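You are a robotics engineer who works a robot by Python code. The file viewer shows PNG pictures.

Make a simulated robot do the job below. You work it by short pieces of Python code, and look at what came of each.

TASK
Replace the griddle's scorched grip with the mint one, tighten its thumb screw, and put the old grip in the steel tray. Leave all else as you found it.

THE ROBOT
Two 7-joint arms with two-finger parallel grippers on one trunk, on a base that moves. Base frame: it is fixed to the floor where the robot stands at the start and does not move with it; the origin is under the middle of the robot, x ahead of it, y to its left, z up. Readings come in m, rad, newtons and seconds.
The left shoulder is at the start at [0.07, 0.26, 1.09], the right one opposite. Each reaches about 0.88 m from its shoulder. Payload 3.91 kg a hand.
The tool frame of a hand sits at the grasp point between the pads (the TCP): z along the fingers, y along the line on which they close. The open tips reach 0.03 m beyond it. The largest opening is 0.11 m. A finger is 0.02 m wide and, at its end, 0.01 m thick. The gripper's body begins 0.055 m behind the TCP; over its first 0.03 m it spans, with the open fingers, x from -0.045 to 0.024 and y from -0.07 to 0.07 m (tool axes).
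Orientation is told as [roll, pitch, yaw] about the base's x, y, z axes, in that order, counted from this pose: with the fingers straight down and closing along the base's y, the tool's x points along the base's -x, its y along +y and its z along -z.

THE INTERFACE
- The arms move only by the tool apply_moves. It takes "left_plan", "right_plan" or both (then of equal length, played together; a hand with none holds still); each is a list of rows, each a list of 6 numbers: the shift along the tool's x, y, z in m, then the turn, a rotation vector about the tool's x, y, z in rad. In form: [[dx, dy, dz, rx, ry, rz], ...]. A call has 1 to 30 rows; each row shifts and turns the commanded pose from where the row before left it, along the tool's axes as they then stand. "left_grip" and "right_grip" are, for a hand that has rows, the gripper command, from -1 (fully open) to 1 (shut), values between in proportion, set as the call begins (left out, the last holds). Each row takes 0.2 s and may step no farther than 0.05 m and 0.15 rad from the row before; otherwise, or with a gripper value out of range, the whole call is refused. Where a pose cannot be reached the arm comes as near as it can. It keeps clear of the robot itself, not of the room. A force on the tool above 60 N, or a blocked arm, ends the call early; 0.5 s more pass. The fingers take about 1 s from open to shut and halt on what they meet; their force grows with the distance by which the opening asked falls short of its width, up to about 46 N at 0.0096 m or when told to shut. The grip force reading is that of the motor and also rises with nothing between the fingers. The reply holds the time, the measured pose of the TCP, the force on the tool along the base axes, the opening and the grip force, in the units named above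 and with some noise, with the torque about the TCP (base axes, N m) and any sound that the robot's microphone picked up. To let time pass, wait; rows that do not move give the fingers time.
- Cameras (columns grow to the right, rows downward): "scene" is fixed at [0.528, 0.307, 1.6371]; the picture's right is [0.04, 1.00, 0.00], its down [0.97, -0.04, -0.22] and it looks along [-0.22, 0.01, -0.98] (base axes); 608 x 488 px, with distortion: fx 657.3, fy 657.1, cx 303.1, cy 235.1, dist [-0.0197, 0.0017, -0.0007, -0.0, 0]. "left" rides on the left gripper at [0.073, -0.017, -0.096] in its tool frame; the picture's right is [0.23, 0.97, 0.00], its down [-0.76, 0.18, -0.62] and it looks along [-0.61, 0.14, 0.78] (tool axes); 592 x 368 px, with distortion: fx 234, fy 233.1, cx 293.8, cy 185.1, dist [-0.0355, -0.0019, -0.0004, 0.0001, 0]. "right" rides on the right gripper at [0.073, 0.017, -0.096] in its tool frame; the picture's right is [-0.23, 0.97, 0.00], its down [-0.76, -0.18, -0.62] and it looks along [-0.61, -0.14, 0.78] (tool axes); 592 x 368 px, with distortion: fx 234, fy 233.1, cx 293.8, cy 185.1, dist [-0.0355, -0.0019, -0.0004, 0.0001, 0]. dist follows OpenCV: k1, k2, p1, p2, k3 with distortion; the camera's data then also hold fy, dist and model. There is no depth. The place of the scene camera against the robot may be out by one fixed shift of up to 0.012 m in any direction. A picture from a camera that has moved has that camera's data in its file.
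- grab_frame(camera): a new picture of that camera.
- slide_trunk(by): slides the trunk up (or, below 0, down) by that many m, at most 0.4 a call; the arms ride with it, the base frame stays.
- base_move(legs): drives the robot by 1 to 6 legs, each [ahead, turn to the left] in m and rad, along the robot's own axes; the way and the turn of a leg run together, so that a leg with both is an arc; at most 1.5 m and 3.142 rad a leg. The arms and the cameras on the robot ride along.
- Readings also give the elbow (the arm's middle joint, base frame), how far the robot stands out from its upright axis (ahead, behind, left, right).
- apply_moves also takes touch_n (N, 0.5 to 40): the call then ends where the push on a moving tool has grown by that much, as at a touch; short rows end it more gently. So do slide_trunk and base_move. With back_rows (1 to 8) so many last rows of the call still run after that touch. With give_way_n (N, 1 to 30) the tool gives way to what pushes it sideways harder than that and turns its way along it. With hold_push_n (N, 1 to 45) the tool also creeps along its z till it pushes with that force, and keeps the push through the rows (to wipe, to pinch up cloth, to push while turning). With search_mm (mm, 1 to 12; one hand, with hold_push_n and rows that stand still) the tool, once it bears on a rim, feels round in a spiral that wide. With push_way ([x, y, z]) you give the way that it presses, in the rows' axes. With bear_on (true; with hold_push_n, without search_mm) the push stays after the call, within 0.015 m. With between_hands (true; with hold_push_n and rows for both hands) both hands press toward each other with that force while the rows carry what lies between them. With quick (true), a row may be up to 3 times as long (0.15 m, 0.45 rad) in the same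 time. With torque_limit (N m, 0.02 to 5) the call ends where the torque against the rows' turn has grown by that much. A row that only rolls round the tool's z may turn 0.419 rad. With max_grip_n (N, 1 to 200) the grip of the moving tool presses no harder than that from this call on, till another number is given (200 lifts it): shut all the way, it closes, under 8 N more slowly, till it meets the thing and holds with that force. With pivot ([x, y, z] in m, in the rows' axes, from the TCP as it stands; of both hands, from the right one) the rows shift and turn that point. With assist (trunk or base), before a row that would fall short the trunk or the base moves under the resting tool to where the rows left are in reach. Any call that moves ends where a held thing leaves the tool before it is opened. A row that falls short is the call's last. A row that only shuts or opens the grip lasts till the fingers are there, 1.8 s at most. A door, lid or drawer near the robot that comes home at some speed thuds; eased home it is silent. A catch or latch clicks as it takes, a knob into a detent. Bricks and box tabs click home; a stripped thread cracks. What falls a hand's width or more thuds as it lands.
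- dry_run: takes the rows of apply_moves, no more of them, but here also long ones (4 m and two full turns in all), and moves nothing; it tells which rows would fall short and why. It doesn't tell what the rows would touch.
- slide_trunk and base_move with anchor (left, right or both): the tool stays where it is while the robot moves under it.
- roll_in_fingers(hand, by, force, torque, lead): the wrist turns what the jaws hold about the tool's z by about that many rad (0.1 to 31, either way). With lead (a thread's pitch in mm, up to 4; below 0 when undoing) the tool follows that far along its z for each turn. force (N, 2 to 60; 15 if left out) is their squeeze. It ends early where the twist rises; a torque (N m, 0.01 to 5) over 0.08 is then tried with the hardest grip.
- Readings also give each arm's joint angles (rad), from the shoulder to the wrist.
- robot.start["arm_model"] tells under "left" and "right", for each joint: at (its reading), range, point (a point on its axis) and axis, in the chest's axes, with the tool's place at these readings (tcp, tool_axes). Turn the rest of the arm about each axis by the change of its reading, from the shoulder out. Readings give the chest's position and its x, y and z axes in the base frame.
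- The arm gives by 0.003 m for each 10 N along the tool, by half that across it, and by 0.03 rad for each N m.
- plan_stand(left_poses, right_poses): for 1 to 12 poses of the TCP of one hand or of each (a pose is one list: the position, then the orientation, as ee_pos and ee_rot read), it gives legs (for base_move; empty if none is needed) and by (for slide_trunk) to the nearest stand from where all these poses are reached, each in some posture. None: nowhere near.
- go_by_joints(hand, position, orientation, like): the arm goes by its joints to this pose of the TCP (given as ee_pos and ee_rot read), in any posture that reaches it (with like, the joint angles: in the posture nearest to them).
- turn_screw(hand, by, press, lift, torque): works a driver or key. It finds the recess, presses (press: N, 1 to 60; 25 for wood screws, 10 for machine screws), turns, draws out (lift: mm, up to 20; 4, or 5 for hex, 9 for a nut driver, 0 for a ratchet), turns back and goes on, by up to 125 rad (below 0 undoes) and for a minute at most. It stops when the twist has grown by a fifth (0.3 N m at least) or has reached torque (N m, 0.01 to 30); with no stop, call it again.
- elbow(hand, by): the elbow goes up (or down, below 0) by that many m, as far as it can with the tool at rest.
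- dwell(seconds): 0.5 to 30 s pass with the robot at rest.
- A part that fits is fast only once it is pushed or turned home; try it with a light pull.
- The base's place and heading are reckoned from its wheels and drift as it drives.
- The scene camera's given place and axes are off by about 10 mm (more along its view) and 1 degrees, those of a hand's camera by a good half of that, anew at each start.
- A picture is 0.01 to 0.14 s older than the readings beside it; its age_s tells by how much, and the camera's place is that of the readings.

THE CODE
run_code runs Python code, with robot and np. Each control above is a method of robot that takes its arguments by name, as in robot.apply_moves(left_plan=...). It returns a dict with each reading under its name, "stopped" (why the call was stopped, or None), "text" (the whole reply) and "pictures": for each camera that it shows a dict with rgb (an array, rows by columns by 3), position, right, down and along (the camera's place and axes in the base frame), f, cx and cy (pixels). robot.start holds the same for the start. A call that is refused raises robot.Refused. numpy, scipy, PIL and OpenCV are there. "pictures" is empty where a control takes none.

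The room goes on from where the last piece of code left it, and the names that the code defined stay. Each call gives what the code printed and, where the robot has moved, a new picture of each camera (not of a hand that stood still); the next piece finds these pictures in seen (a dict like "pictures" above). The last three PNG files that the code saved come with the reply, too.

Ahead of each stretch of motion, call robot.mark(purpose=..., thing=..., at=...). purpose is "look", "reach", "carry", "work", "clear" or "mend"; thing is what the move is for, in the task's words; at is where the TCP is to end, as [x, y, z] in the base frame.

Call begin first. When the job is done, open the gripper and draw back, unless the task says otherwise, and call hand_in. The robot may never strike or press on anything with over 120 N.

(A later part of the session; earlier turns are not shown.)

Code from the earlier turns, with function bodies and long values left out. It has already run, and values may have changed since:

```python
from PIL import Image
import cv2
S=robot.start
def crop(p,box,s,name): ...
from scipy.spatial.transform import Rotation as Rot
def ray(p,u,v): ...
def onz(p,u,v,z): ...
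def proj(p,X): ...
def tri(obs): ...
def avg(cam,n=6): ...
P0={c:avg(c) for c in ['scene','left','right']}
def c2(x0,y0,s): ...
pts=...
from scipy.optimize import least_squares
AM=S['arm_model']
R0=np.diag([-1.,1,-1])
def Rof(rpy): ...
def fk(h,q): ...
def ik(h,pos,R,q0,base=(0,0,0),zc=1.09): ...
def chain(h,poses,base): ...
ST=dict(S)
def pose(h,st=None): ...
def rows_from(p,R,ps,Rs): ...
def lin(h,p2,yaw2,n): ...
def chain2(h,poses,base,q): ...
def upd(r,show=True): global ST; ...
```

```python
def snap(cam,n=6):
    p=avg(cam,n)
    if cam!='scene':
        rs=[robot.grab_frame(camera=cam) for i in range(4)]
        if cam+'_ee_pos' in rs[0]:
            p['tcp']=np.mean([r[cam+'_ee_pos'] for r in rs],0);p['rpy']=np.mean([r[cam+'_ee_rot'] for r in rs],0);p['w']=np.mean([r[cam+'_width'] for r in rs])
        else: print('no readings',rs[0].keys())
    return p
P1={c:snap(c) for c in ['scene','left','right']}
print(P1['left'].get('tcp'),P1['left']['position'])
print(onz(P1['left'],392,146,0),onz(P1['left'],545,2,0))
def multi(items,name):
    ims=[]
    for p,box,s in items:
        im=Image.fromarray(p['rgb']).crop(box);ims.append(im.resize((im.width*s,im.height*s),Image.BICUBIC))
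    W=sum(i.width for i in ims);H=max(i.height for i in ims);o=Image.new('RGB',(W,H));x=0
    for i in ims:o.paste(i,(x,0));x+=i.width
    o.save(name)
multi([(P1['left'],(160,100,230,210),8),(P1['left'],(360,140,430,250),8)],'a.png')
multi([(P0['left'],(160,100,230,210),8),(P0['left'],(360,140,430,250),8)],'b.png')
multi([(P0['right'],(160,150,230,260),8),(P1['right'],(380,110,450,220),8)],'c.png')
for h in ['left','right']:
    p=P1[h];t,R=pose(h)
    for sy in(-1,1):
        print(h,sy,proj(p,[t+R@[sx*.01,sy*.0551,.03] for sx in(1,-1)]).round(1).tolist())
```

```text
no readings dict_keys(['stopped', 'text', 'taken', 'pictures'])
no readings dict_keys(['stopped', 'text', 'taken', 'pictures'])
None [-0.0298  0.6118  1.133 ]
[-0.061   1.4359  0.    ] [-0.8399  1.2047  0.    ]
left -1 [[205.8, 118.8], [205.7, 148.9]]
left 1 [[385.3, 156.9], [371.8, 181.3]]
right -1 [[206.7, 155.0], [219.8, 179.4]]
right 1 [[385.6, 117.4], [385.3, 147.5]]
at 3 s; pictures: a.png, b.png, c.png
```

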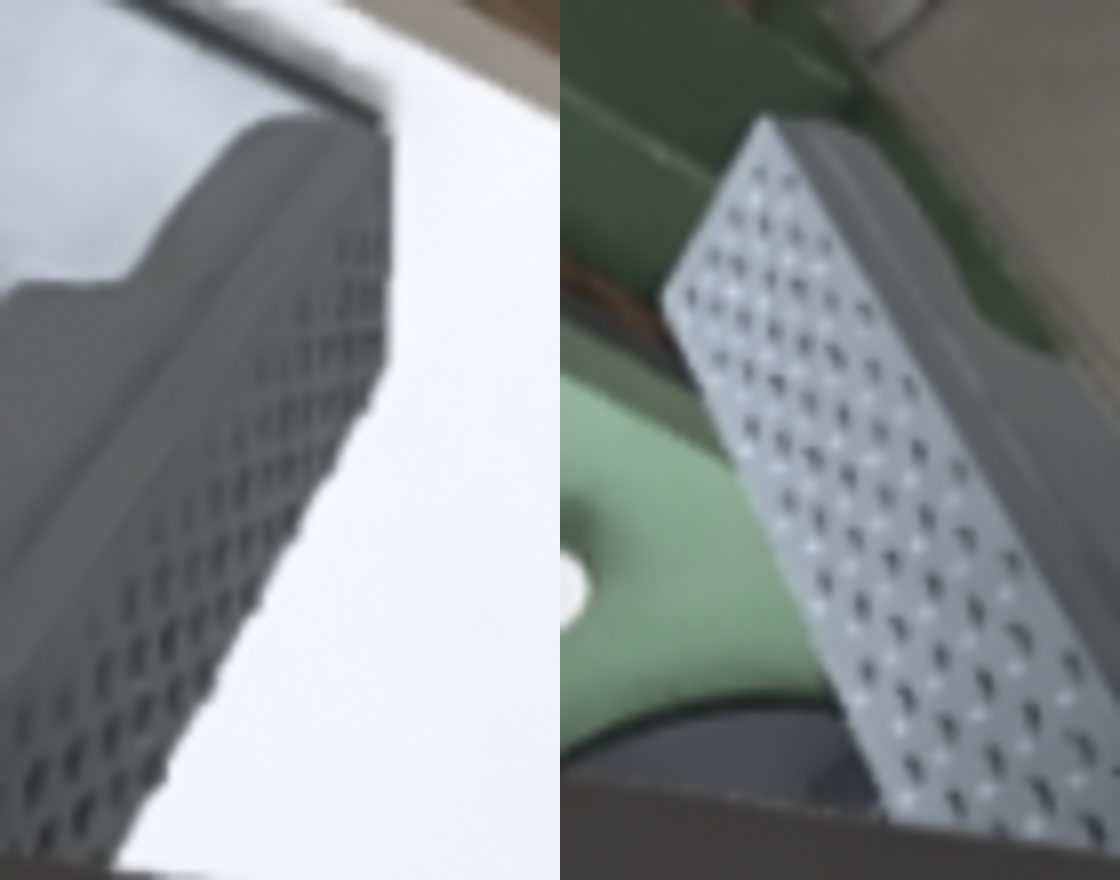

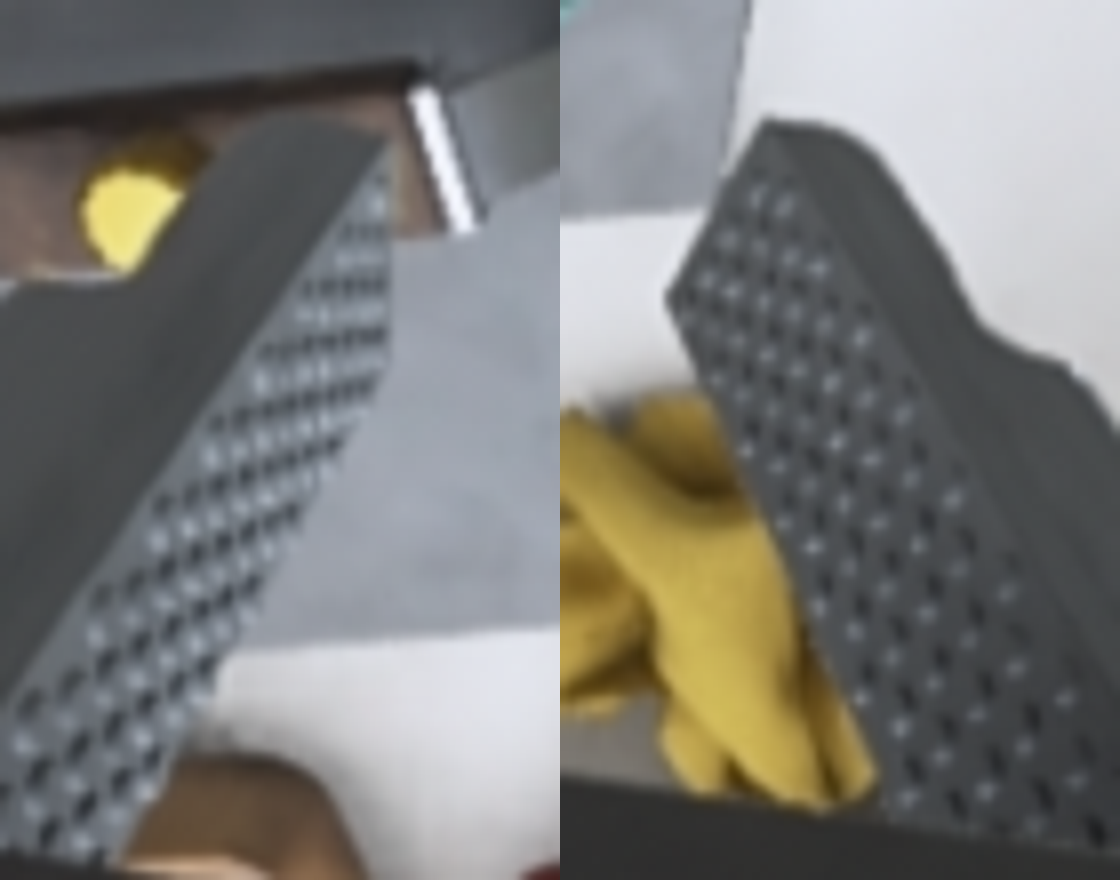

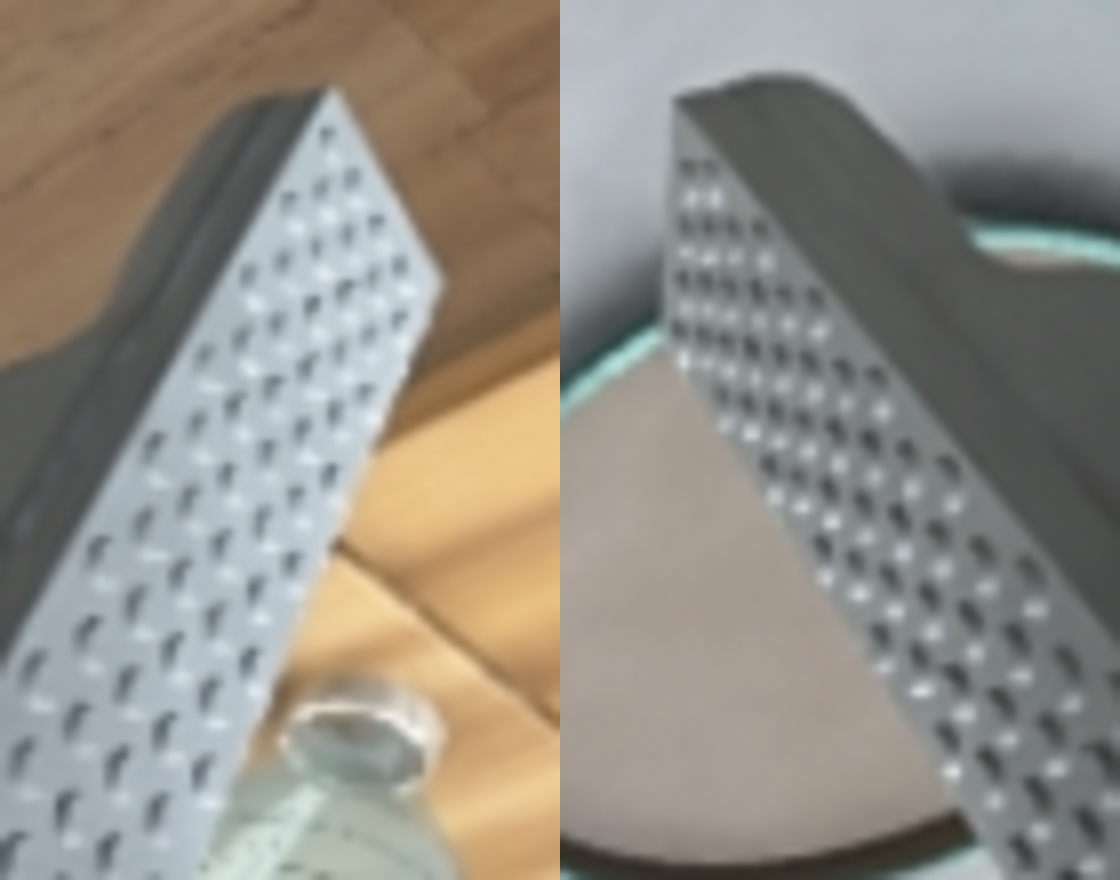

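```python
BASE=(0.0767,0.0261,0.670)
VIEWS={}
def keep(name,cam,n=6):
    p=avg(cam,n)
    if cam!='scene':
        p['tcp'],p['R']=pose(cam);p['w']=ST[cam+'_width']
    p['cam']=cam;VIEWS[name]=p;return p
for c in['left','right','scene']: keep(c[0].upper()+'1',c)
q,e=ik('left',[0.44,0.42,0.96],Rof([0,0,0.0]),np.array([1.9,0.05,-2.0,1.55,-1.15,0.4,2.4]),BASE);print(q,e)
robot.mark(purpose='reach',thing='thumb screw',at=[0.44,0.42,0.96])
try:
    r=upd(robot.go_by_joints(hand='left',position=[0.44,0.42,0.96],orientation=[0,0,0.0],like=[float(x) for x in q]))
except robot.Refused as ex: print('refused',ex)
```

```text
[ 2.1115  0.1472 -1.9904  1.6293 -1.207   0.5145  2.3638] 1.0724617404420433e-05
clock: 7.4
left_ee_pos: [0.4382, 0.4209, 0.961]
left_ee_rot: [0.001, 0.002, -0.001]
left_force: [0.0, 0.6, -0.6]
left_ft_torque: [0.0, -0.01, 0.01]
left_width: 0.1102
left_grip_force: 0.0
left_joint angles: [2.131, 0.141, -2.021, 1.635, -1.173, 0.531, 2.374]
left_elbow: [0.2096, 0.4996, 1.2791]
right_ee_pos: [0.2905, 0.2603, 1.0663]
right_ee_rot: [0.001, 0.0, 0.672]
right_force: [-0.3, -0.5, -0.8]
right_ft_torque: [0.01, 0.02, 0.01]
right_width: 0.1103
right_grip_force: 0.0
right_joint angles: [2.244, -0.098, -1.365, 1.922, -1.417, 0.667, -2.567]
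right_elbow: [0.4794, 0.0984, 1.3252]
trunk travel left (down, up): [-0.6, 0.34]
robot x, y, heading: [0.0786, 0.0218, 0.668]
stands out: [0.583, 0.284, 0.355, 0.323]
chest position: [0.0772, 0.0263, 1.0896]
chest axes: [[0.7835, 0.6214, -0.0002], [-0.6214, 0.7835, -0.0003], [0.0, 0.0003, 1.0]]
at 7 s; pictures: scene, left
```

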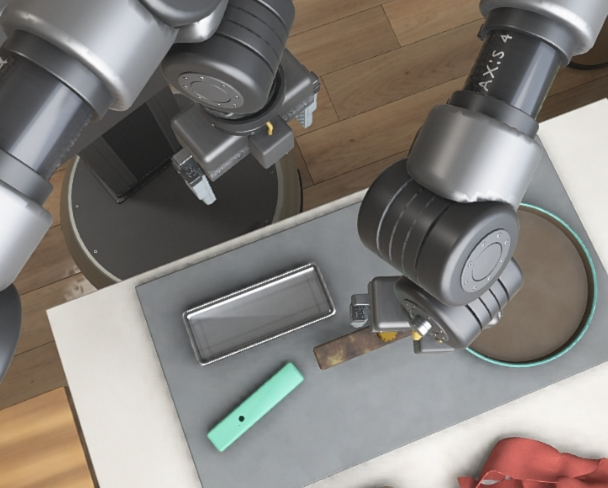

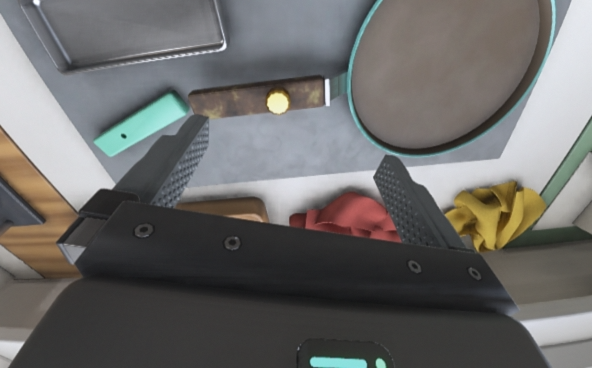

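```python
L2=keep('L2','left');R2=keep('R2','right');S2=keep('S2','scene')
crop(L2,(180,60,360,135),7,'a.png')
crop(L2,(10,0,240,165),5,'b.png')
crop(R2,(190,95,370,210),7,'c.png')
```

```text
at 7 s; pictures: a.png, b.png, c.png
```

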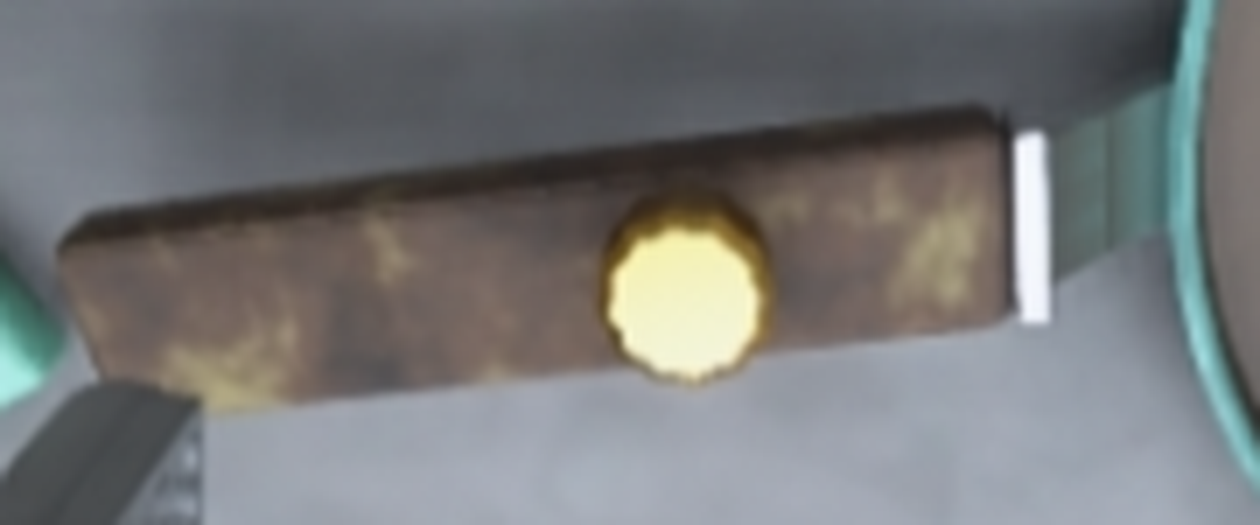

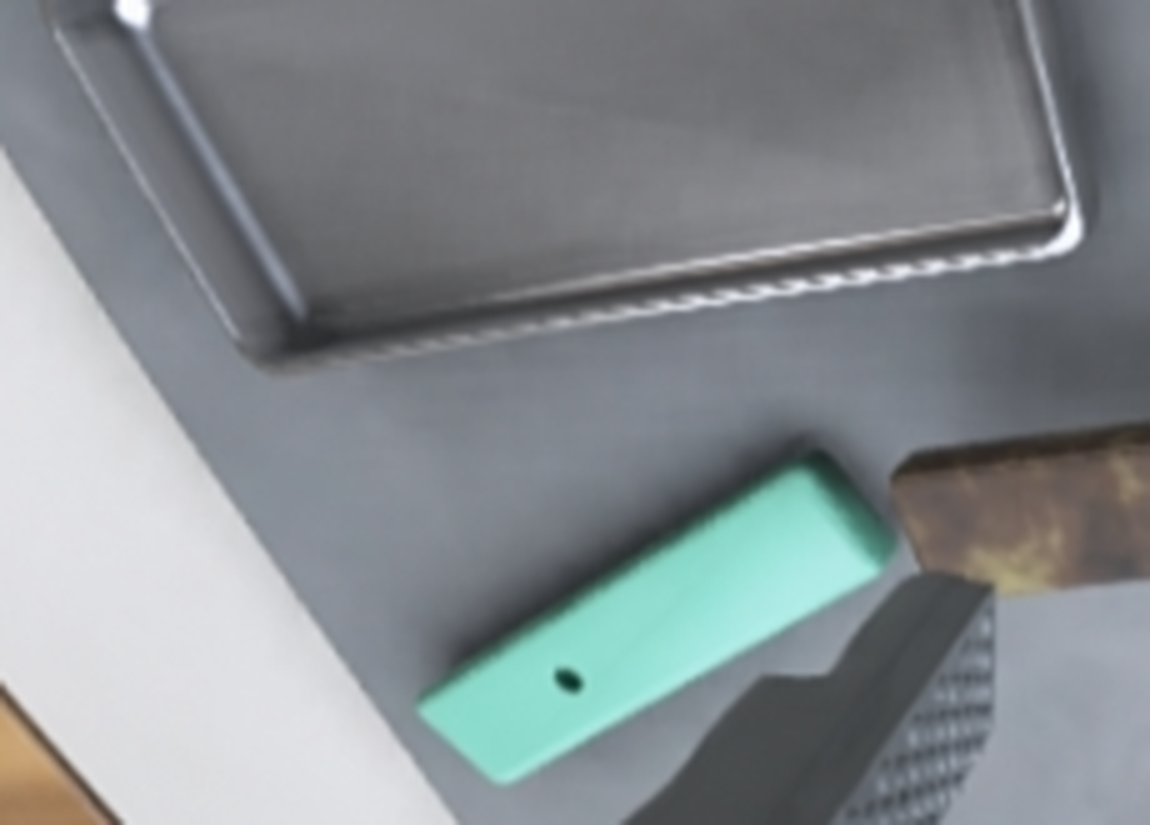

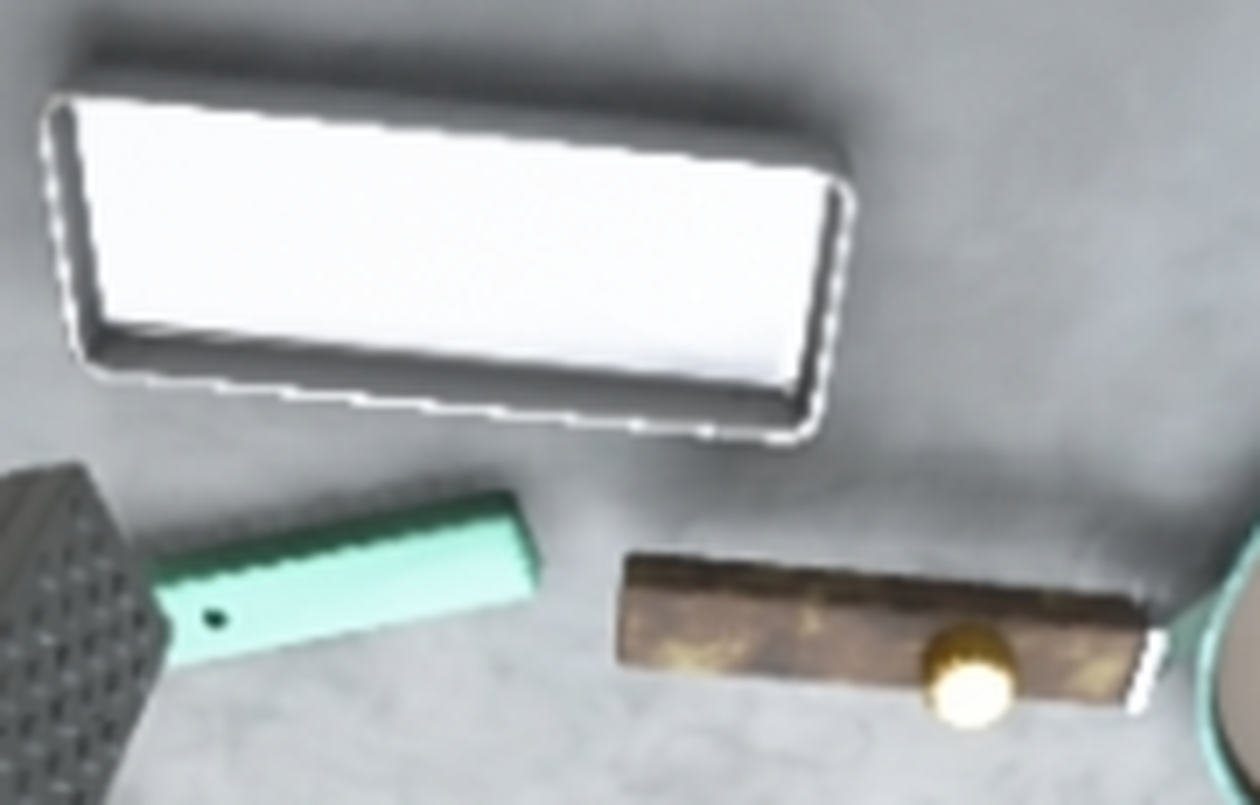

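```python
from PIL import ImageDraw
VIEWS['S0']=dict(P0['scene'],cam='scene')
for h,n in(('left','L0'),('right','R0')):
    VIEWS[n]=dict(P0[h],cam=h);VIEWS[n]['tcp'],VIEWS[n]['R']=pose(h,S);VIEWS[n]['w']=S[h+'_width']
def tiles(items,name,r=10,s=14,cols=4):
    T=(2*r+1)*s;rows=(len(items)+cols-1)//cols
    o=Image.new('RGB',(cols*(T+6),rows*(T+6)))
    for i,(v,u0,v0,*lab) in enumerate(items):
        p=VIEWS[v]
        M=np.array([[1/s,0,u0-(T-1)/2/s],[0,1/s,v0-(T-1)/2/s]])
        a=cv2.warpAffine(p['rgb'],M,(T,T),flags=cv2.INTER_CUBIC|cv2.WARP_INVERSE_MAP)
        im=Image.fromarray(a);d=ImageDraw.Draw(im);c=(T-1)/2
        for k in range(-r,r+1):
            L=6 if k%5==0 else 2
            d.line([(c+k*s,0),(c+k*s,L)],fill=(255,0,0));d.line([(0,c+k*s),(L,c+k*s)],fill=(255,0,0))
        d.line([(c-8,c),(c+8,c)],fill=(255,0,0));d.line([(c,c-8),(c,c+8)],fill=(255,0,0))
        d.text((10,T-14),f'{v} {u0:.1f},{v0:.1f} '+' '.join(lab),fill=(255,0,255))
        o.paste(im,((i%cols)*(T+6),(i//cols)*(T+6)))
    o.save(name)
tiles([('S0',136,287),('S0',537,134.5),('S0',47,310),('R0',317.5,98),('R0',251,125),('R0',380,215),('R2',162,60),('R2',523,105),('R2',80,41),('L2',498,158),('L0',381,166),('L0',88,189)],'a.png')
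```

```text
at 7 s; pictures: a.png
```

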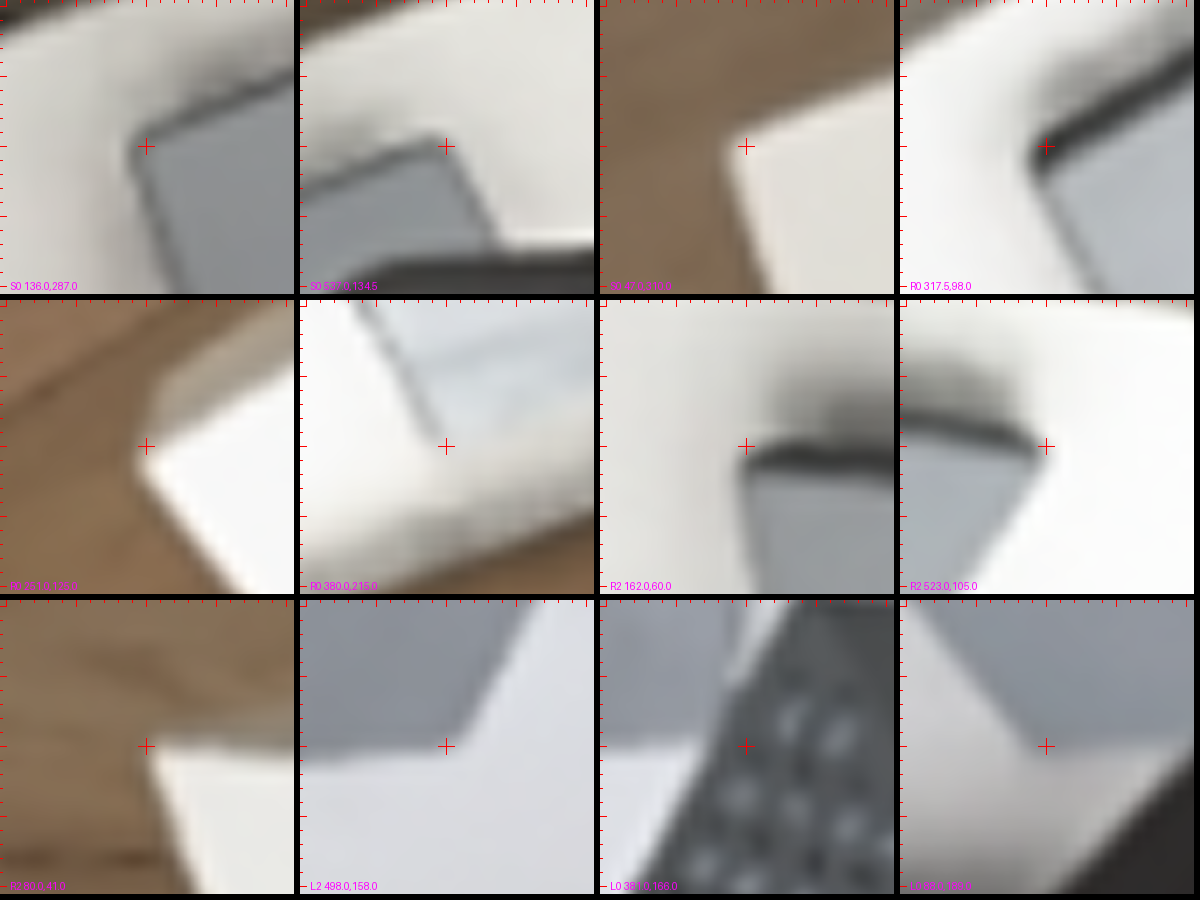

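```python
A=c2(180,60,7);B=c2(10,0,5);C=c2(190,95,7)
OBS=[]
def ob(v,n,uv,s=0.5): OBS.append((v,n,float(uv[0]),float(uv[1]),s))
for n,o in pts.items():
    if n in('knob','hole','collarN','collarF','trayFL'):
        for v,(p,u,w) in zip(('S0','L0','R0'),o): ob(v,n,(u,w),0.4 if n=='hole' else (1.0 if n=='trayFL' else 0.6))
ob('L2','knob',A(686,302));ob('R2','knob',C(971,695))
ob('L2','hole',B(568,680),.4);ob('R2','hole',C(216,618),.4)
ob('L2','collarN',A(1030,132));ob('L2','collarF',A(1035,323));ob('R2','collarN',C(1158,632),.6);ob('R2','collarF',C(1135,713),.6)
ob('L2','trayFL',B(1074,242),1);ob('R2','trayFL',C(812,434),1)
ob('S0','matNR',(135.1,287.2));ob('R0','matNR',(317,100.5));ob('R2','matNR',(161.8,62))
ob('S0','matNL',(536.8,134.0));ob('R2','matNL',(523,105.8))
ob('S0','tabNR',(45.3,309.8));ob('R0','tabNR',(250.3,126.3));ob('R2','tabNR',(80,41))
ob('R0','matFR',(379.8,215.3),.8);ob('L0','matFR',(87.3,189.7),.7);ob('L2','matFL',(498.7,158.2))
# finger corners: cam,width,sx,sy,u,v
FING=[('left',.1102,1,-1,208.4,116.4),('left',.1102,-1,-1,208.0,144.8),('left',.1102,1,1,385.4,154.0),('left',.1102,-1,1,372.5,176.8),
('right',.1103,1,-1,201.0,160.3),('right',.1103,-1,-1,215.0,185.0),('right',.1103,1,1,393.9,121.6),('right',.1103,-1,1,392.5,152.6)]
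def camR(p):
    M=np.stack([p['right'],p['down'],p['along']],1);U,_,Vt=np.linalg.svd(M);return U@Vt
MOUNT={}
for h in('left','right'):
    vs=[p for p in VIEWS.values() if p['cam']==h]
    t=np.mean([p['R'].T@(p['position']-p['tcp']) for p in vs],0);Rm=Rot.from_matrix([p['R'].T@camR(p) for p in vs]).mean().as_matrix()
    MOUNT[h]=(t,Rm);print(h,t,Rm.T)
def pj(p,t,Rc,X):
    c=(np.atleast_2d(X)-t)@Rc;x=c[:,0]/c[:,2];y=c[:,1]/c[:,2];k=p['dist'];r2=x*x+y*y;g=1+k[0]*r2+k[1]*r2*r2
    return np.stack([p['f']*(x*g+2*k[2]*x*y+k[3]*(r2+2*x*x))+p['cx'],p['fy']*(y*g+k[2]*(r2+2*y*y)+2*k[3]*x*y)+p['cy']],1)
CAL={c:np.zeros(6) for c in('left','right','scene')};DRIFT=np.zeros(3);LM={}
def cpose(p,cal,drift=None,old=False):
    Rc=camR(p);d=cal[p['cam']];t=p['position']+Rc@d[:3];Rc=Rc@Rot.from_rotvec(d[3:]).as_matrix()
    if old:
        Rz=Rot.from_euler('z',drift[2]).as_matrix();t=Rz@t+[drift[0],drift[1],0];Rc=Rz@Rc
    return t,Rc
def fixed(v):
    p=VIEWS[v] if isinstance(v,str) else v
    t,Rc=cpose(p,CAL,DRIFT,isinstance(v,str) and v in('L0','R0'));q=dict(p);q['position']=t;q['right'],q['down'],q['along']=Rc.T;return q
LEVEL=[['matNR','matNL','matFR','matFL'],['collarN','collarF']]
def BA(verbose=True):
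    global CAL,DRIFT,LM,FP
    names=sorted({o[1] for o in OBS});ix={n:i for i,n in enumerate(names)}
    for n in names:
        if n not in LM:
            oo=[(fixed(o[0]),o[2],o[3]) for o in OBS if o[1]==n]
            LM[n]=tri(oo)[0] if len(oo)>1 else onz(*oo[0],0.775)
    x0=np.r_[CAL['left'],CAL['right'],CAL['scene'],DRIFT,0.0094,0.03,0,np.concatenate([LM[n] for n in names])]
    def un(x): return {'left':x[:6],'right':x[6:12],'scene':x[12:18]},x[18:21],x[21:24],x[24:].reshape(-1,3)
    def f(x):
        cal,dr,fp,L=un(x);res=[];cp={v:cpose(VIEWS[v],cal,dr,v in('L0','R0')) for v in {o[0] for o in OBS}}
        for v,n,u,w,s in OBS: res+=list((pj(VIEWS[v],*cp[v],L[ix[n]])[0]-[u,w])/s)
        for h,wd,sx,sy,u,w in FING:
            t,Rm=MOUNT[h];d=cal[h]
            res+=list((pj(P0[h],t+Rm@d[:3],Rm@Rot.from_rotvec(d[3:]).as_matrix(),np.array([sx*fp[0],sy*(wd/2+fp[2]),fp[1]]))[0]-[u,w])/0.4)
        for c in cal:
            k=2 if c=='scene' else 1
            res+=list(cal[c][:3]/(np.array([.003,.003,.006])*k))+list(cal[c][3:]/(.007*k))
        res+=list(dr/[.004,.004,.008])+[(fp[0]-.0095)/.001,(fp[1]-.03)/.001,fp[2]/.0007]
        for g in LEVEL:
            g=[n for n in g if n in ix]
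            res+=[(L[ix[n],2]-L[ix[g[0]],2])/.0007 for n in g[1:]]
        return np.array(res)
    s=least_squares(f,x0,x_scale=0.001,loss='soft_l1',f_scale=2)
    CAL,DRIFT,FP,L=un(s.x);LM.update({n:L[ix[n]] for n in names})
    sd=np.sqrt(np.diag(np.linalg.inv(s.jac.T@s.jac)))
    if verbose:
        print('rms',np.sqrt(np.mean(s.fun**2)),'drift',DRIFT,'FP',FP)
        for c in CAL: print(c,CAL[c])
        for n in names: print(n,LM[n],'+-',sd[24+3*ix[n]:27+3*ix[n]])
        for i,o in enumerate(OBS):
            e=s.fun[2*i:2*i+2]
            if np.abs(e).max()>1.8: print('  big',o[:2],e*o[4])
        print('fing',(s.fun[2*len(OBS):2*len(OBS)+2*len(FING)]*.4).round(1))
BA()
```

```text
left [ 0.0718 -0.0177 -0.0952] [[ 0.2274  0.9738  0.001 ]
 [-0.7619  0.1786 -0.6226]
 [-0.6064  0.1408  0.7826]]
right [ 0.072   0.0163 -0.0966] [[-0.2269  0.9739  0.0002]
 [-0.7618 -0.1774 -0.6231]
 [-0.6068 -0.1415  0.7822]]
rms 0.5230973528101224 drift [-0.0003 -0.0006  0.0115] FP [0.0096 0.0298 0.0001]
left [-0.0026  0.0016 -0.0028 -0.006   0.0058  0.0021]
right [-0.0008 -0.004   0.0087  0.0005  0.0027 -0.0071]
scene [-0.0008 -0.0094  0.0014  0.0137 -0.0117 -0.0099]
collarF [0.4448 0.4558 0.8164] +- [0.0012 0.0007 0.0023]
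collarN [0.419  0.4466 0.8163] +- [0.0011 0.0007 0.0023]
hole [0.5474 0.22   0.7891] +- [0.0015 0.0006 0.0025]
knob [0.4481 0.4037 0.832 ] +- [0.0011 0.0006 0.0023]
matFL [0.4747 0.7437 0.7691] +- [0.0018 0.0039 0.0027]
matFR [0.6728 0.1827 0.7692] +- [0.0027 0.0016 0.0027]
matNL [0.1749 0.6388 0.769 ] +- [0.0014 0.0019 0.0026]
matNR [0.3749 0.0783 0.7691] +- [0.0011 0.0008 0.0026]
tabNR [ 0.4001 -0.0457  0.758 ] +- [0.0013 0.0014 0.003 ]
trayFL [0.4194 0.3426 0.7914] +- [0.0012 0.0008 0.0026]
fing [-0.1 -0.2 -0.   0.2  0.  -0.2  0.1  0.3  0.3  0.  -0.2 -0.1 -0.2  0.2  0.1 -0.2]
at 7 s; pictures: none, as the robot has not moved
```

```python
CMD={}
def G(w): return float(np.clip(1-2*w/0.11,-1,1))
def path(h,wps,vmax=0.035,wmax=0.135,n=None,start=None):
    """wps: list of [x,y,z,yaw(unwrapped)]; smooth rows through them"""
    if start is None:
        p,R=pose(h);y0=YAW[h]
    else: p,R,y0=start
    W=np.array([np.r_[p,y0]]+[np.array(w,float) for w in wps])
    d=np.diff(W,axis=0);cost=np.maximum(np.linalg.norm(d[:,:3],axis=1)/vmax,np.abs(d[:,3])/wmax)+1e-6
    T=np.r_[0,np.cumsum(cost)]
    n=n or int(np.ceil(T[-1]+1.2))
    w=np.ones(n)
    if n>=3: w[0]=0.6;w[-1]=0.45
    s=np.cumsum(w)/w.sum()*T[-1]
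    Q=np.stack([np.interp(s,T,W[:,k]) for k in range(4)],1)
    YAWN[h]=Q[-1,3]
    return rows_from(p,R,Q[:,:3],[Rof([0,0,y]) for y in Q[:,3]])
YAW={'left':ST['left_ee_rot'][2],'right':ST['right_ee_rot'][2]};YAWN={}
def sync():
    for h in YAW:
        y=ST[h+'_ee_rot'][2];ref=YAWN.get(h,YAW[h]);YAW[h]=y+2*np.pi*np.round((ref-y)/(2*np.pi))
    YAWN.clear()
def brief(r,hs=('left','right')):
    print('stopped:',r['stopped'],'t',r.get('clock'))
    for h in hs: print(' ',h,'pos',r[h+'_ee_pos'],'rot',r[h+'_ee_rot'],'F',r[h+'_force'],'T',r[h+'_ft_torque'],'w',r[h+'_width'],'g',r[h+'_grip_force'],'q',r[h+'_joint angles'])
    known=('clock','left_','right_','trunk travel','robot x','stands out','chest')
    for l in r['text'].splitlines():
        if not l.startswith(known): print('  >',l)
def go(**k):
    r=robot.apply_moves(**k);upd(r,False);sync();brief(r,[h for h in('left','right') if h+'_plan' in k]);return r
HY=np.radians(109.6-180)
robot.mark(purpose='reach',thing='thumb screw',at=[0.448,0.4037,0.852])
r=go(left_plan=path('left',[[0.448,0.4037,0.878,HY]]),left_grip=G(0.045))
L3=keep('L3','left');R3=keep('R3','right')
crop(L3,(190,60,400,240),5,'a.png')
```

```text
stopped: None t 10.1
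  left pos [0.4504, 0.4036, 0.8762] rot [0.002, -0.004, -1.23] F [-0.4, -0.6, -0.2] T [0.01, 0.02, -0.01] w 0.0444 g 0.0 q [2.063, 0.045, -2.211, 1.67, -0.911, 0.431, 1.279]
  > left joints allow a turn about the tool's z of: [4.363, -1.92]
at 10 s; pictures: scene, left, a.png
```

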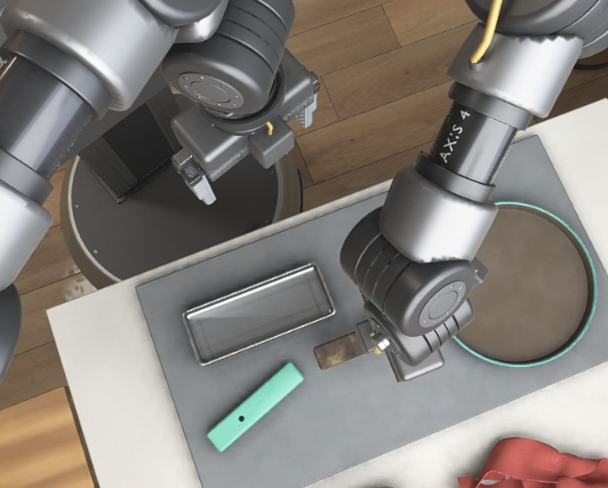

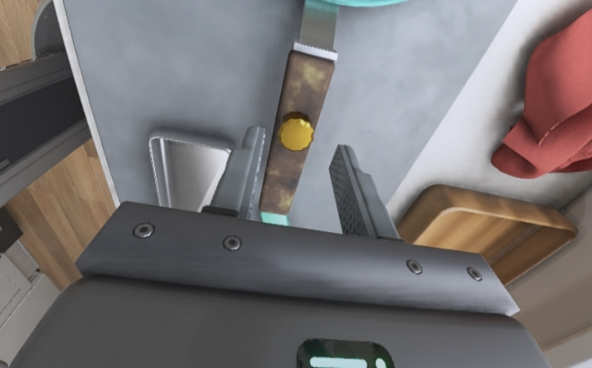

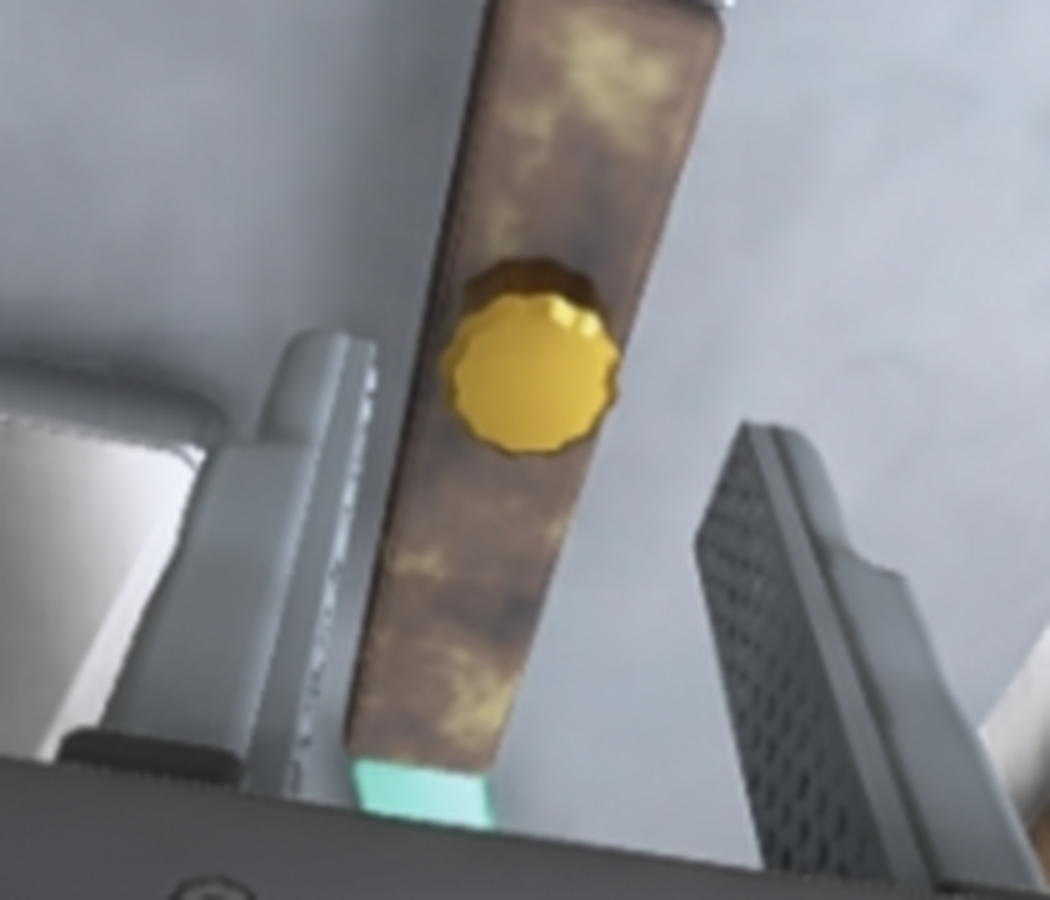

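```python
D=c2(190,60,5)
tiles([('L3',*D(531,373),'knob'),('L3',294.5,45),('L3',336,56),('L3',*D(746,421)),('L3',*D(695,541)),('L3',*D(376,343))],'a.png',r=22,s=9,cols=3)
crop(R3,(260,130,400,230),8,'b.png')
print(proj(fixed('L3'),[LM[n] for n in('knob','collarN','collarF')]))
```

```text
[[292.4471 133.4642]
 [289.8155  41.2088]
 [334.2038  52.9673]]
at 10 s; pictures: a.png, b.png
```

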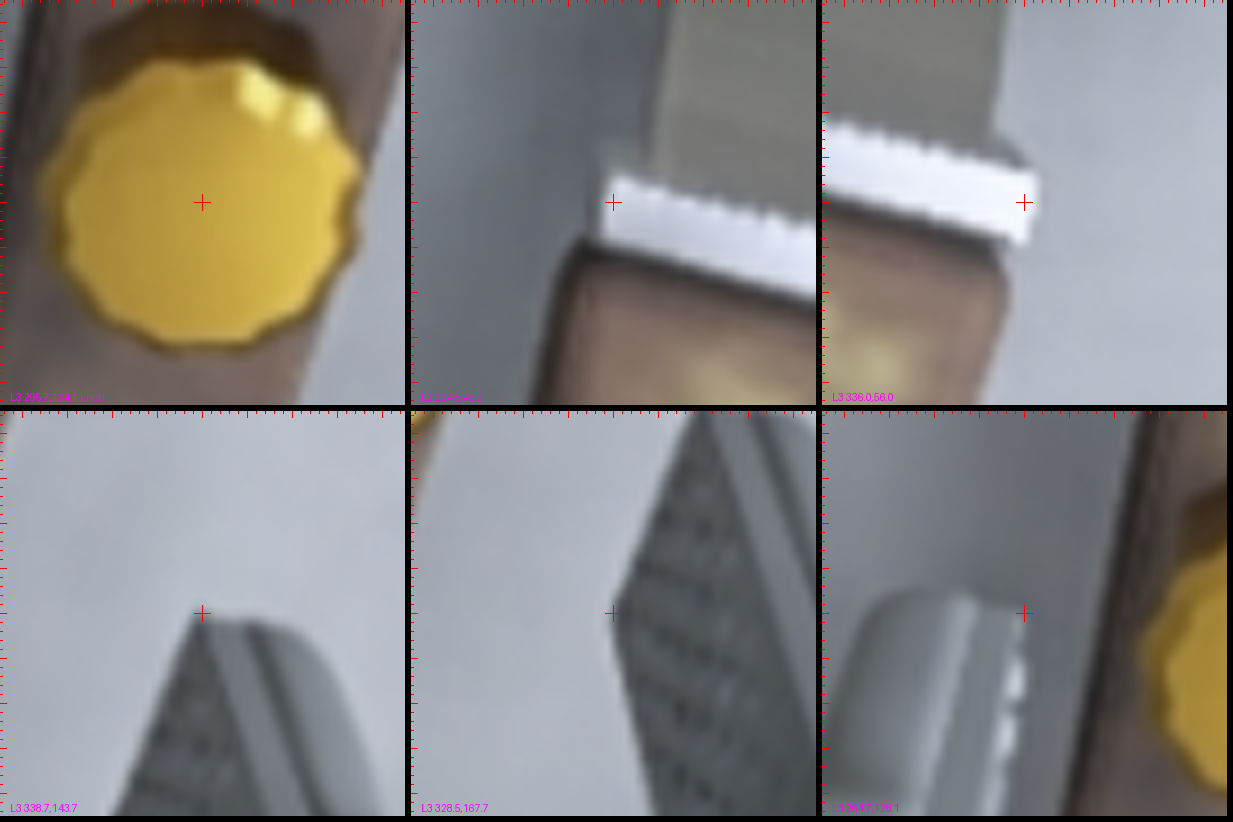

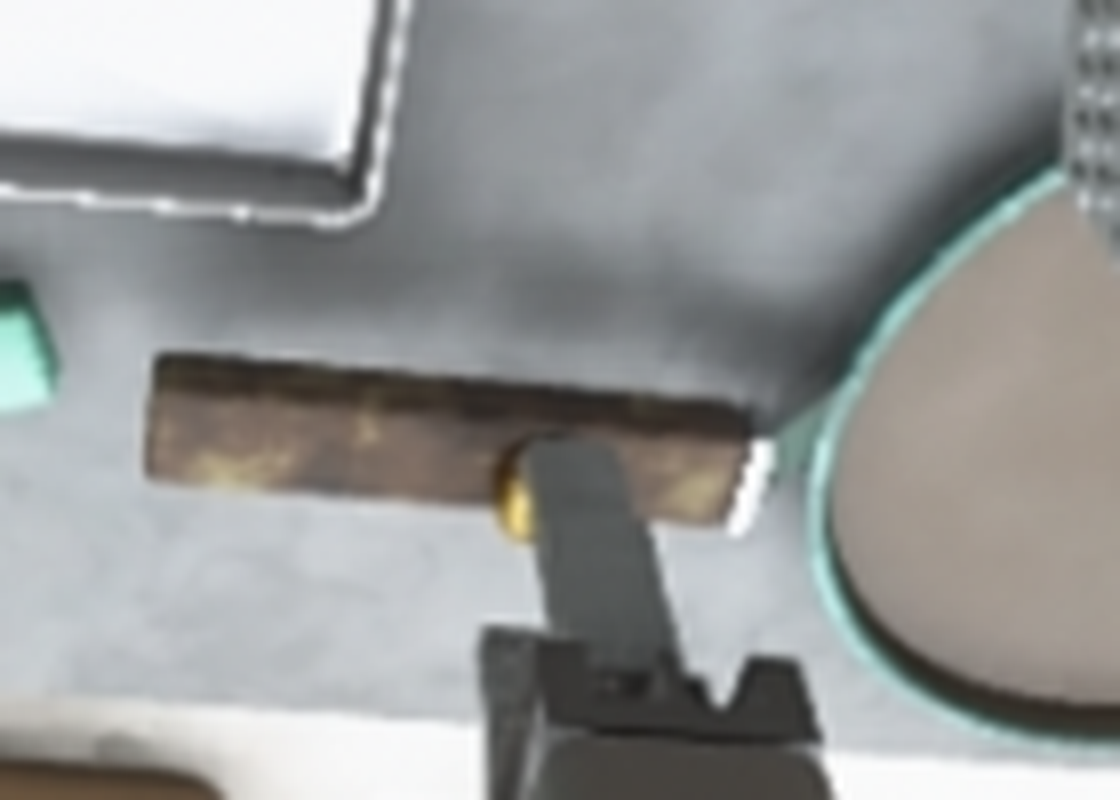

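```python
ob('L3','knob',(295.7,134.3),.4);ob('L3','collarN',(293.6,45.5),.4);ob('L3','collarF',(337.0,56.7),.4)
FING+=[('left',.0444,1,1,338.3,143.7),('left',.0444,-1,1,328.2,168.0),('left',.0444,1,-1,264.6,127.7)]
BA()
t,Rc=cpose(L3,CAL);dep=(LM['knob']-t)@Rc[:,2];print('knob dia',35.5*dep/234)
print(L3['tcp'],L3['position']-L3['R']@MOUNT['left'][0])
```

```text
rms 0.761685425373726 drift [-0.0013 -0.0003  0.0109] FP [0.0097 0.0297 0.0009]
left [-0.0029 -0.0004 -0.0052 -0.022   0.0061  0.0022]
right [-0.0003 -0.0048  0.0066 -0.0069 -0.001  -0.0048]
scene [-0.0004 -0.0089 -0.0019  0.013  -0.012  -0.0067]
collarF [0.4468 0.4555 0.8178] +- [0.0004 0.0003 0.0014]
collarN [0.4213 0.4463 0.8176] +- [0.0003 0.0003 0.0014]
hole [0.5493 0.2193 0.7911] +- [0.0007 0.0006 0.0015]
knob [0.45   0.404  0.8322] +- [0.0003 0.0004 0.0013]
matFL [0.4771 0.7466 0.7705] +- [0.0013 0.0031 0.0018]
matFR [0.6775 0.1805 0.7707] +- [0.0024 0.0016 0.0018]
matNL [0.1773 0.6397 0.7703] +- [0.0011 0.0015 0.0018]
matNR [0.3755 0.0777 0.7705] +- [0.0008 0.0008 0.0017]
tabNR [ 0.4005 -0.0472  0.7584] +- [0.001  0.0013 0.0023]
trayFL [0.421  0.3425 0.7925] +- [0.0007 0.0007 0.0019]
  big ('L0', 'knob') [1.4822 0.3179]
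  big ('L2', 'collarN') [-0.7183  1.2631]
fing [-0.  -0.1  0.2  0.2  0.5 -0.3  0.3 -0.   0.2  0.3 -0.   0.  -0.2 -0.   0.1 -0.4 -0.1 -0.3 -0.   0.1  0.2  0.3]
knob dia 0.02397819795177724
[0.4504 0.4036 0.8762] [0.4528 0.4028 0.8766]
at 10 s; pictures: none, as the robot has not moved
```

```python
pr=r['pictures']['left'];print(pr['position'],pr['along'],pr['right'])
for i in range(4):
    g=robot.grab_frame(camera='left');p=g['pictures']['left'];print(p['position'],p['along'],p['right'])
print(g['text'],g['taken'])
for n,p in VIEWS.items():
    if p['cam']!='scene': print(n,p['R'].T@(p['position']-p['tcp']),Rot.from_matrix(p['R'].T@camR(p)@MOUNT[p['cam']][1].T).as_rotvec())
```

```text
Traceback (most recent call last):
  File "code16", line 2, in <module>
    pr=r['pictures']['left'];print(pr['position'],pr['along'],pr['right'])
       ~~~~~~~~~~~~~^^^^^^^^
KeyError: 'left'
at 10 s; pictures: none, as the robot has not moved
```

```python
for i in range(4):
    g=robot.grab_frame(camera='left');p=g['pictures']['left'];print(p['position'],p['along'],p['right'])
print(g['text'],g['taken'])
for n,p in VIEWS.items():
    if p['cam']!='scene': print(n,p['R'].T@(p['position']-p['tcp']),Rot.from_matrix(p['R'].T@camR(p)@MOUNT[p['cam']][1].T).as_rotvec())
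```

```text
[0.4119 0.4648 0.9715] [ 0.3377 -0.5274 -0.7797] [0.8431 0.5378 0.0013]
[0.4119 0.4648 0.9715] [ 0.3377 -0.5274 -0.7797] [0.8431 0.5378 0.0013]
[0.4119 0.4648 0.9715] [ 0.3377 -0.5274 -0.7797] [0.8431 0.5378 0.0013]
[0.4119 0.4648 0.9715] [ 0.3377 -0.5274 -0.7797] [0.8431 0.5378 0.0013]
taken 
L1 [ 0.0723 -0.0185 -0.0958] [-0.     -0.0009 -0.0006]
R1 [ 0.0724  0.0163 -0.0972] [ 0.0009  0.     -0.    ]
L2 [ 0.0711 -0.0181 -0.0944] [ 0.0001 -0.0019  0.0005]
R2 [ 0.0723  0.0163 -0.0972] [ 0.0006 -0.      0.0004]
L0 [ 0.072  -0.0164 -0.0955] [-0.0001  0.0028  0.0001]
R0 [ 0.0714  0.0163 -0.0953] [-0.0015  0.     -0.0004]
L3 [ 0.0702 -0.0156 -0.0956] [-0.0013  0.      0.0024]
R3 [ 0.0723  0.0178 -0.0971] [ 0.0001 -0.0001  0.0034]
at 10 s; pictures: none, as the robot has not moved
```

```python
for n in('R1','R2','R3'): print(VIEWS[n]['position'],VIEWS[n]['along'])
def mkm(sg):
    r=np.array([0.2271*sg,0.9739,0]);a=np.array([-0.6066,0.1413*sg,0.7824]);r/=np.linalg.norm(r);a-=r*(a@r);a/=np.linalg.norm(a)
    return np.stack([r,np.cross(a,r),a],1)
MOUNT={'left':(np.array([0.0728,-0.017,-0.096]),mkm(1)),'right':(np.array([0.0728,0.017,-0.096]),mkm(-1))}
def tcp_of(p,h):
    R=camR(p)@MOUNT[h][1].T;return p['position']-R@MOUNT[h][0],R
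def rpy(R): return Rot.from_matrix(R@R0).as_euler('xyz')
def now(h):
    return tcp_of(robot.grab_frame(camera=h)['pictures'][h],h)
for n,p in VIEWS.items():
    if p['cam']!='scene':
        t,R=tcp_of(p,p['cam']);print(n,t,rpy(R),'reading',p['tcp'])
BA()
```

```text
[0.2237 0.2284 1.1634] [ 0.5629  0.267  -0.7822]
[0.2238 0.228  1.1635] [ 0.5629  0.267  -0.7822]
[0.2231 0.2281 1.1638] [ 0.5635  0.2656 -0.7822]
L1 [0.0168 0.6703 1.037 ] [-0.0021 -0.0008  0.671 ] reading [0.0154 0.6711 1.0372]
R1 [0.2913 0.2604 1.0674] [-0.0002 -0.0002  0.6722] reading [0.2904 0.2608 1.0662]
L2 [0.4401 0.4197 0.9595] [-0.0002  0.0002 -0.0012] reading [0.4382 0.4209 0.961 ]
R2 [0.2914 0.26   1.0675] [ 0.0002 -0.0003  0.6717] reading [0.2905 0.2603 1.0663]
L0 [0.3527 0.5439 1.0364] [-0.001   0.0019  0.0003] reading [0.3522 0.5434 1.0372]
R0 [0.3134 0.051  1.067 ] [ 0.0013 -0.0002 -0.0014] reading [0.312  0.0516 1.0677]
L3 [0.4525 0.4015 0.8758] [ 0.0023 -0.0039 -1.232 ] reading [0.4504 0.4036 0.8762]
R3 [0.2907 0.26   1.0678] [ 0.0006 -0.0003  0.6687] reading [0.2907 0.2592 1.0667]
rms 0.6436175987202857 drift [-0.0003 -0.0011  0.0118] FP [0.0097 0.0299 0.0009]
left [-0.0039  0.0008 -0.0039 -0.0145  0.0061  0.002 ]
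right [-0.0008 -0.003   0.0069 -0.0011 -0.0008 -0.0061]
scene [-0.0002 -0.0085 -0.0016  0.0137 -0.0133 -0.0079]
collarF [0.4463 0.4545 0.8177] +- [0.0004 0.0003 0.0014]
collarN [0.4208 0.4454 0.8176] +- [0.0003 0.0003 0.0014]
hole [0.5491 0.2186 0.7902] +- [0.0007 0.0006 0.0015]
knob [0.4495 0.4031 0.832 ] +- [0.0003 0.0004 0.0013]
matFL [0.4762 0.7436 0.7703] +- [0.0013 0.0031 0.0018]
matFR [0.6757 0.1807 0.7704] +- [0.0022 0.0015 0.0017]
matNL [0.1767 0.6384 0.7702] +- [0.0011 0.0015 0.0017]
matNR [0.3756 0.0768 0.7703] +- [0.0008 0.0008 0.0017]
tabNR [ 0.4007 -0.0479  0.7591] +- [0.001  0.0013 0.0023]
trayFL [0.4208 0.3417 0.7924] +- [0.0007 0.0007 0.0019]
  big ('L0', 'knob') [1.5191 0.2815]
fing [-0.  -0.1  0.1  0.2  0.4 -0.3  0.3  0.   0.2  0.2 -0.1  0.  -0.2  0.1  0.2 -0.3 -0.3 -0.3 -0.1  0.1  0.1  0.2]
at 10 s; pictures: none, as the robot has not moved
```

```python
for i in range(3):
    r=upd(robot.dwell(seconds=0.5),False)
    for h in('left','right'):
        t,R=now(h);print(h,r[h+'_ee_pos'],r[h+'_ee_rot'],'cam',t,rpy(R),r[h+'_force'])
    print(r['robot x, y, heading'],r['chest position'])
```

```text
left [0.4504, 0.4038, 0.8762] [0.002, -0.004, -1.23] cam [0.4525 0.4017 0.8759] [ 0.0025 -0.0046 -1.2309] [0.2, -0.2, -0.5]
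right [0.2908, 0.2592, 1.0667] [0.001, 0.0, 0.672] cam [0.2908 0.26   1.0678] [ 0.0007 -0.0002  0.6687] [0.0, 0.5, 0.9]
[0.0786, 0.0218, 0.668] [0.0772, 0.0261, 1.0894]
left [0.4505, 0.4039, 0.8763] [0.002, -0.004, -1.228] cam [0.4525 0.4018 0.876 ] [ 0.0027 -0.0046 -1.2304] [1.2, -0.4, -0.3]
right [0.2909, 0.2592, 1.0667] [0.001, 0.0, 0.672] cam [0.2909 0.26   1.0678] [ 0.0007 -0.0002  0.6687] [-0.3, -0.3, 0.1]
[0.0786, 0.0218, 0.668] [0.0773, 0.0261, 1.0894]
left [0.4505, 0.4039, 0.8763] [0.002, -0.004, -1.228] cam [0.4525 0.4018 0.876 ] [ 0.0026 -0.0045 -1.2304] [0.3, -0.8, -0.6]
right [0.2909, 0.2592, 1.0667] [0.001, 0.0, 0.672] cam [0.2909 0.26   1.0678] [ 0.0008 -0.0003  0.6687] [0.3, -0.4, 0.4]
[0.0786, 0.0218, 0.668] [0.0773, 0.0261, 1.0894]
at 12 s; pictures: scene
```

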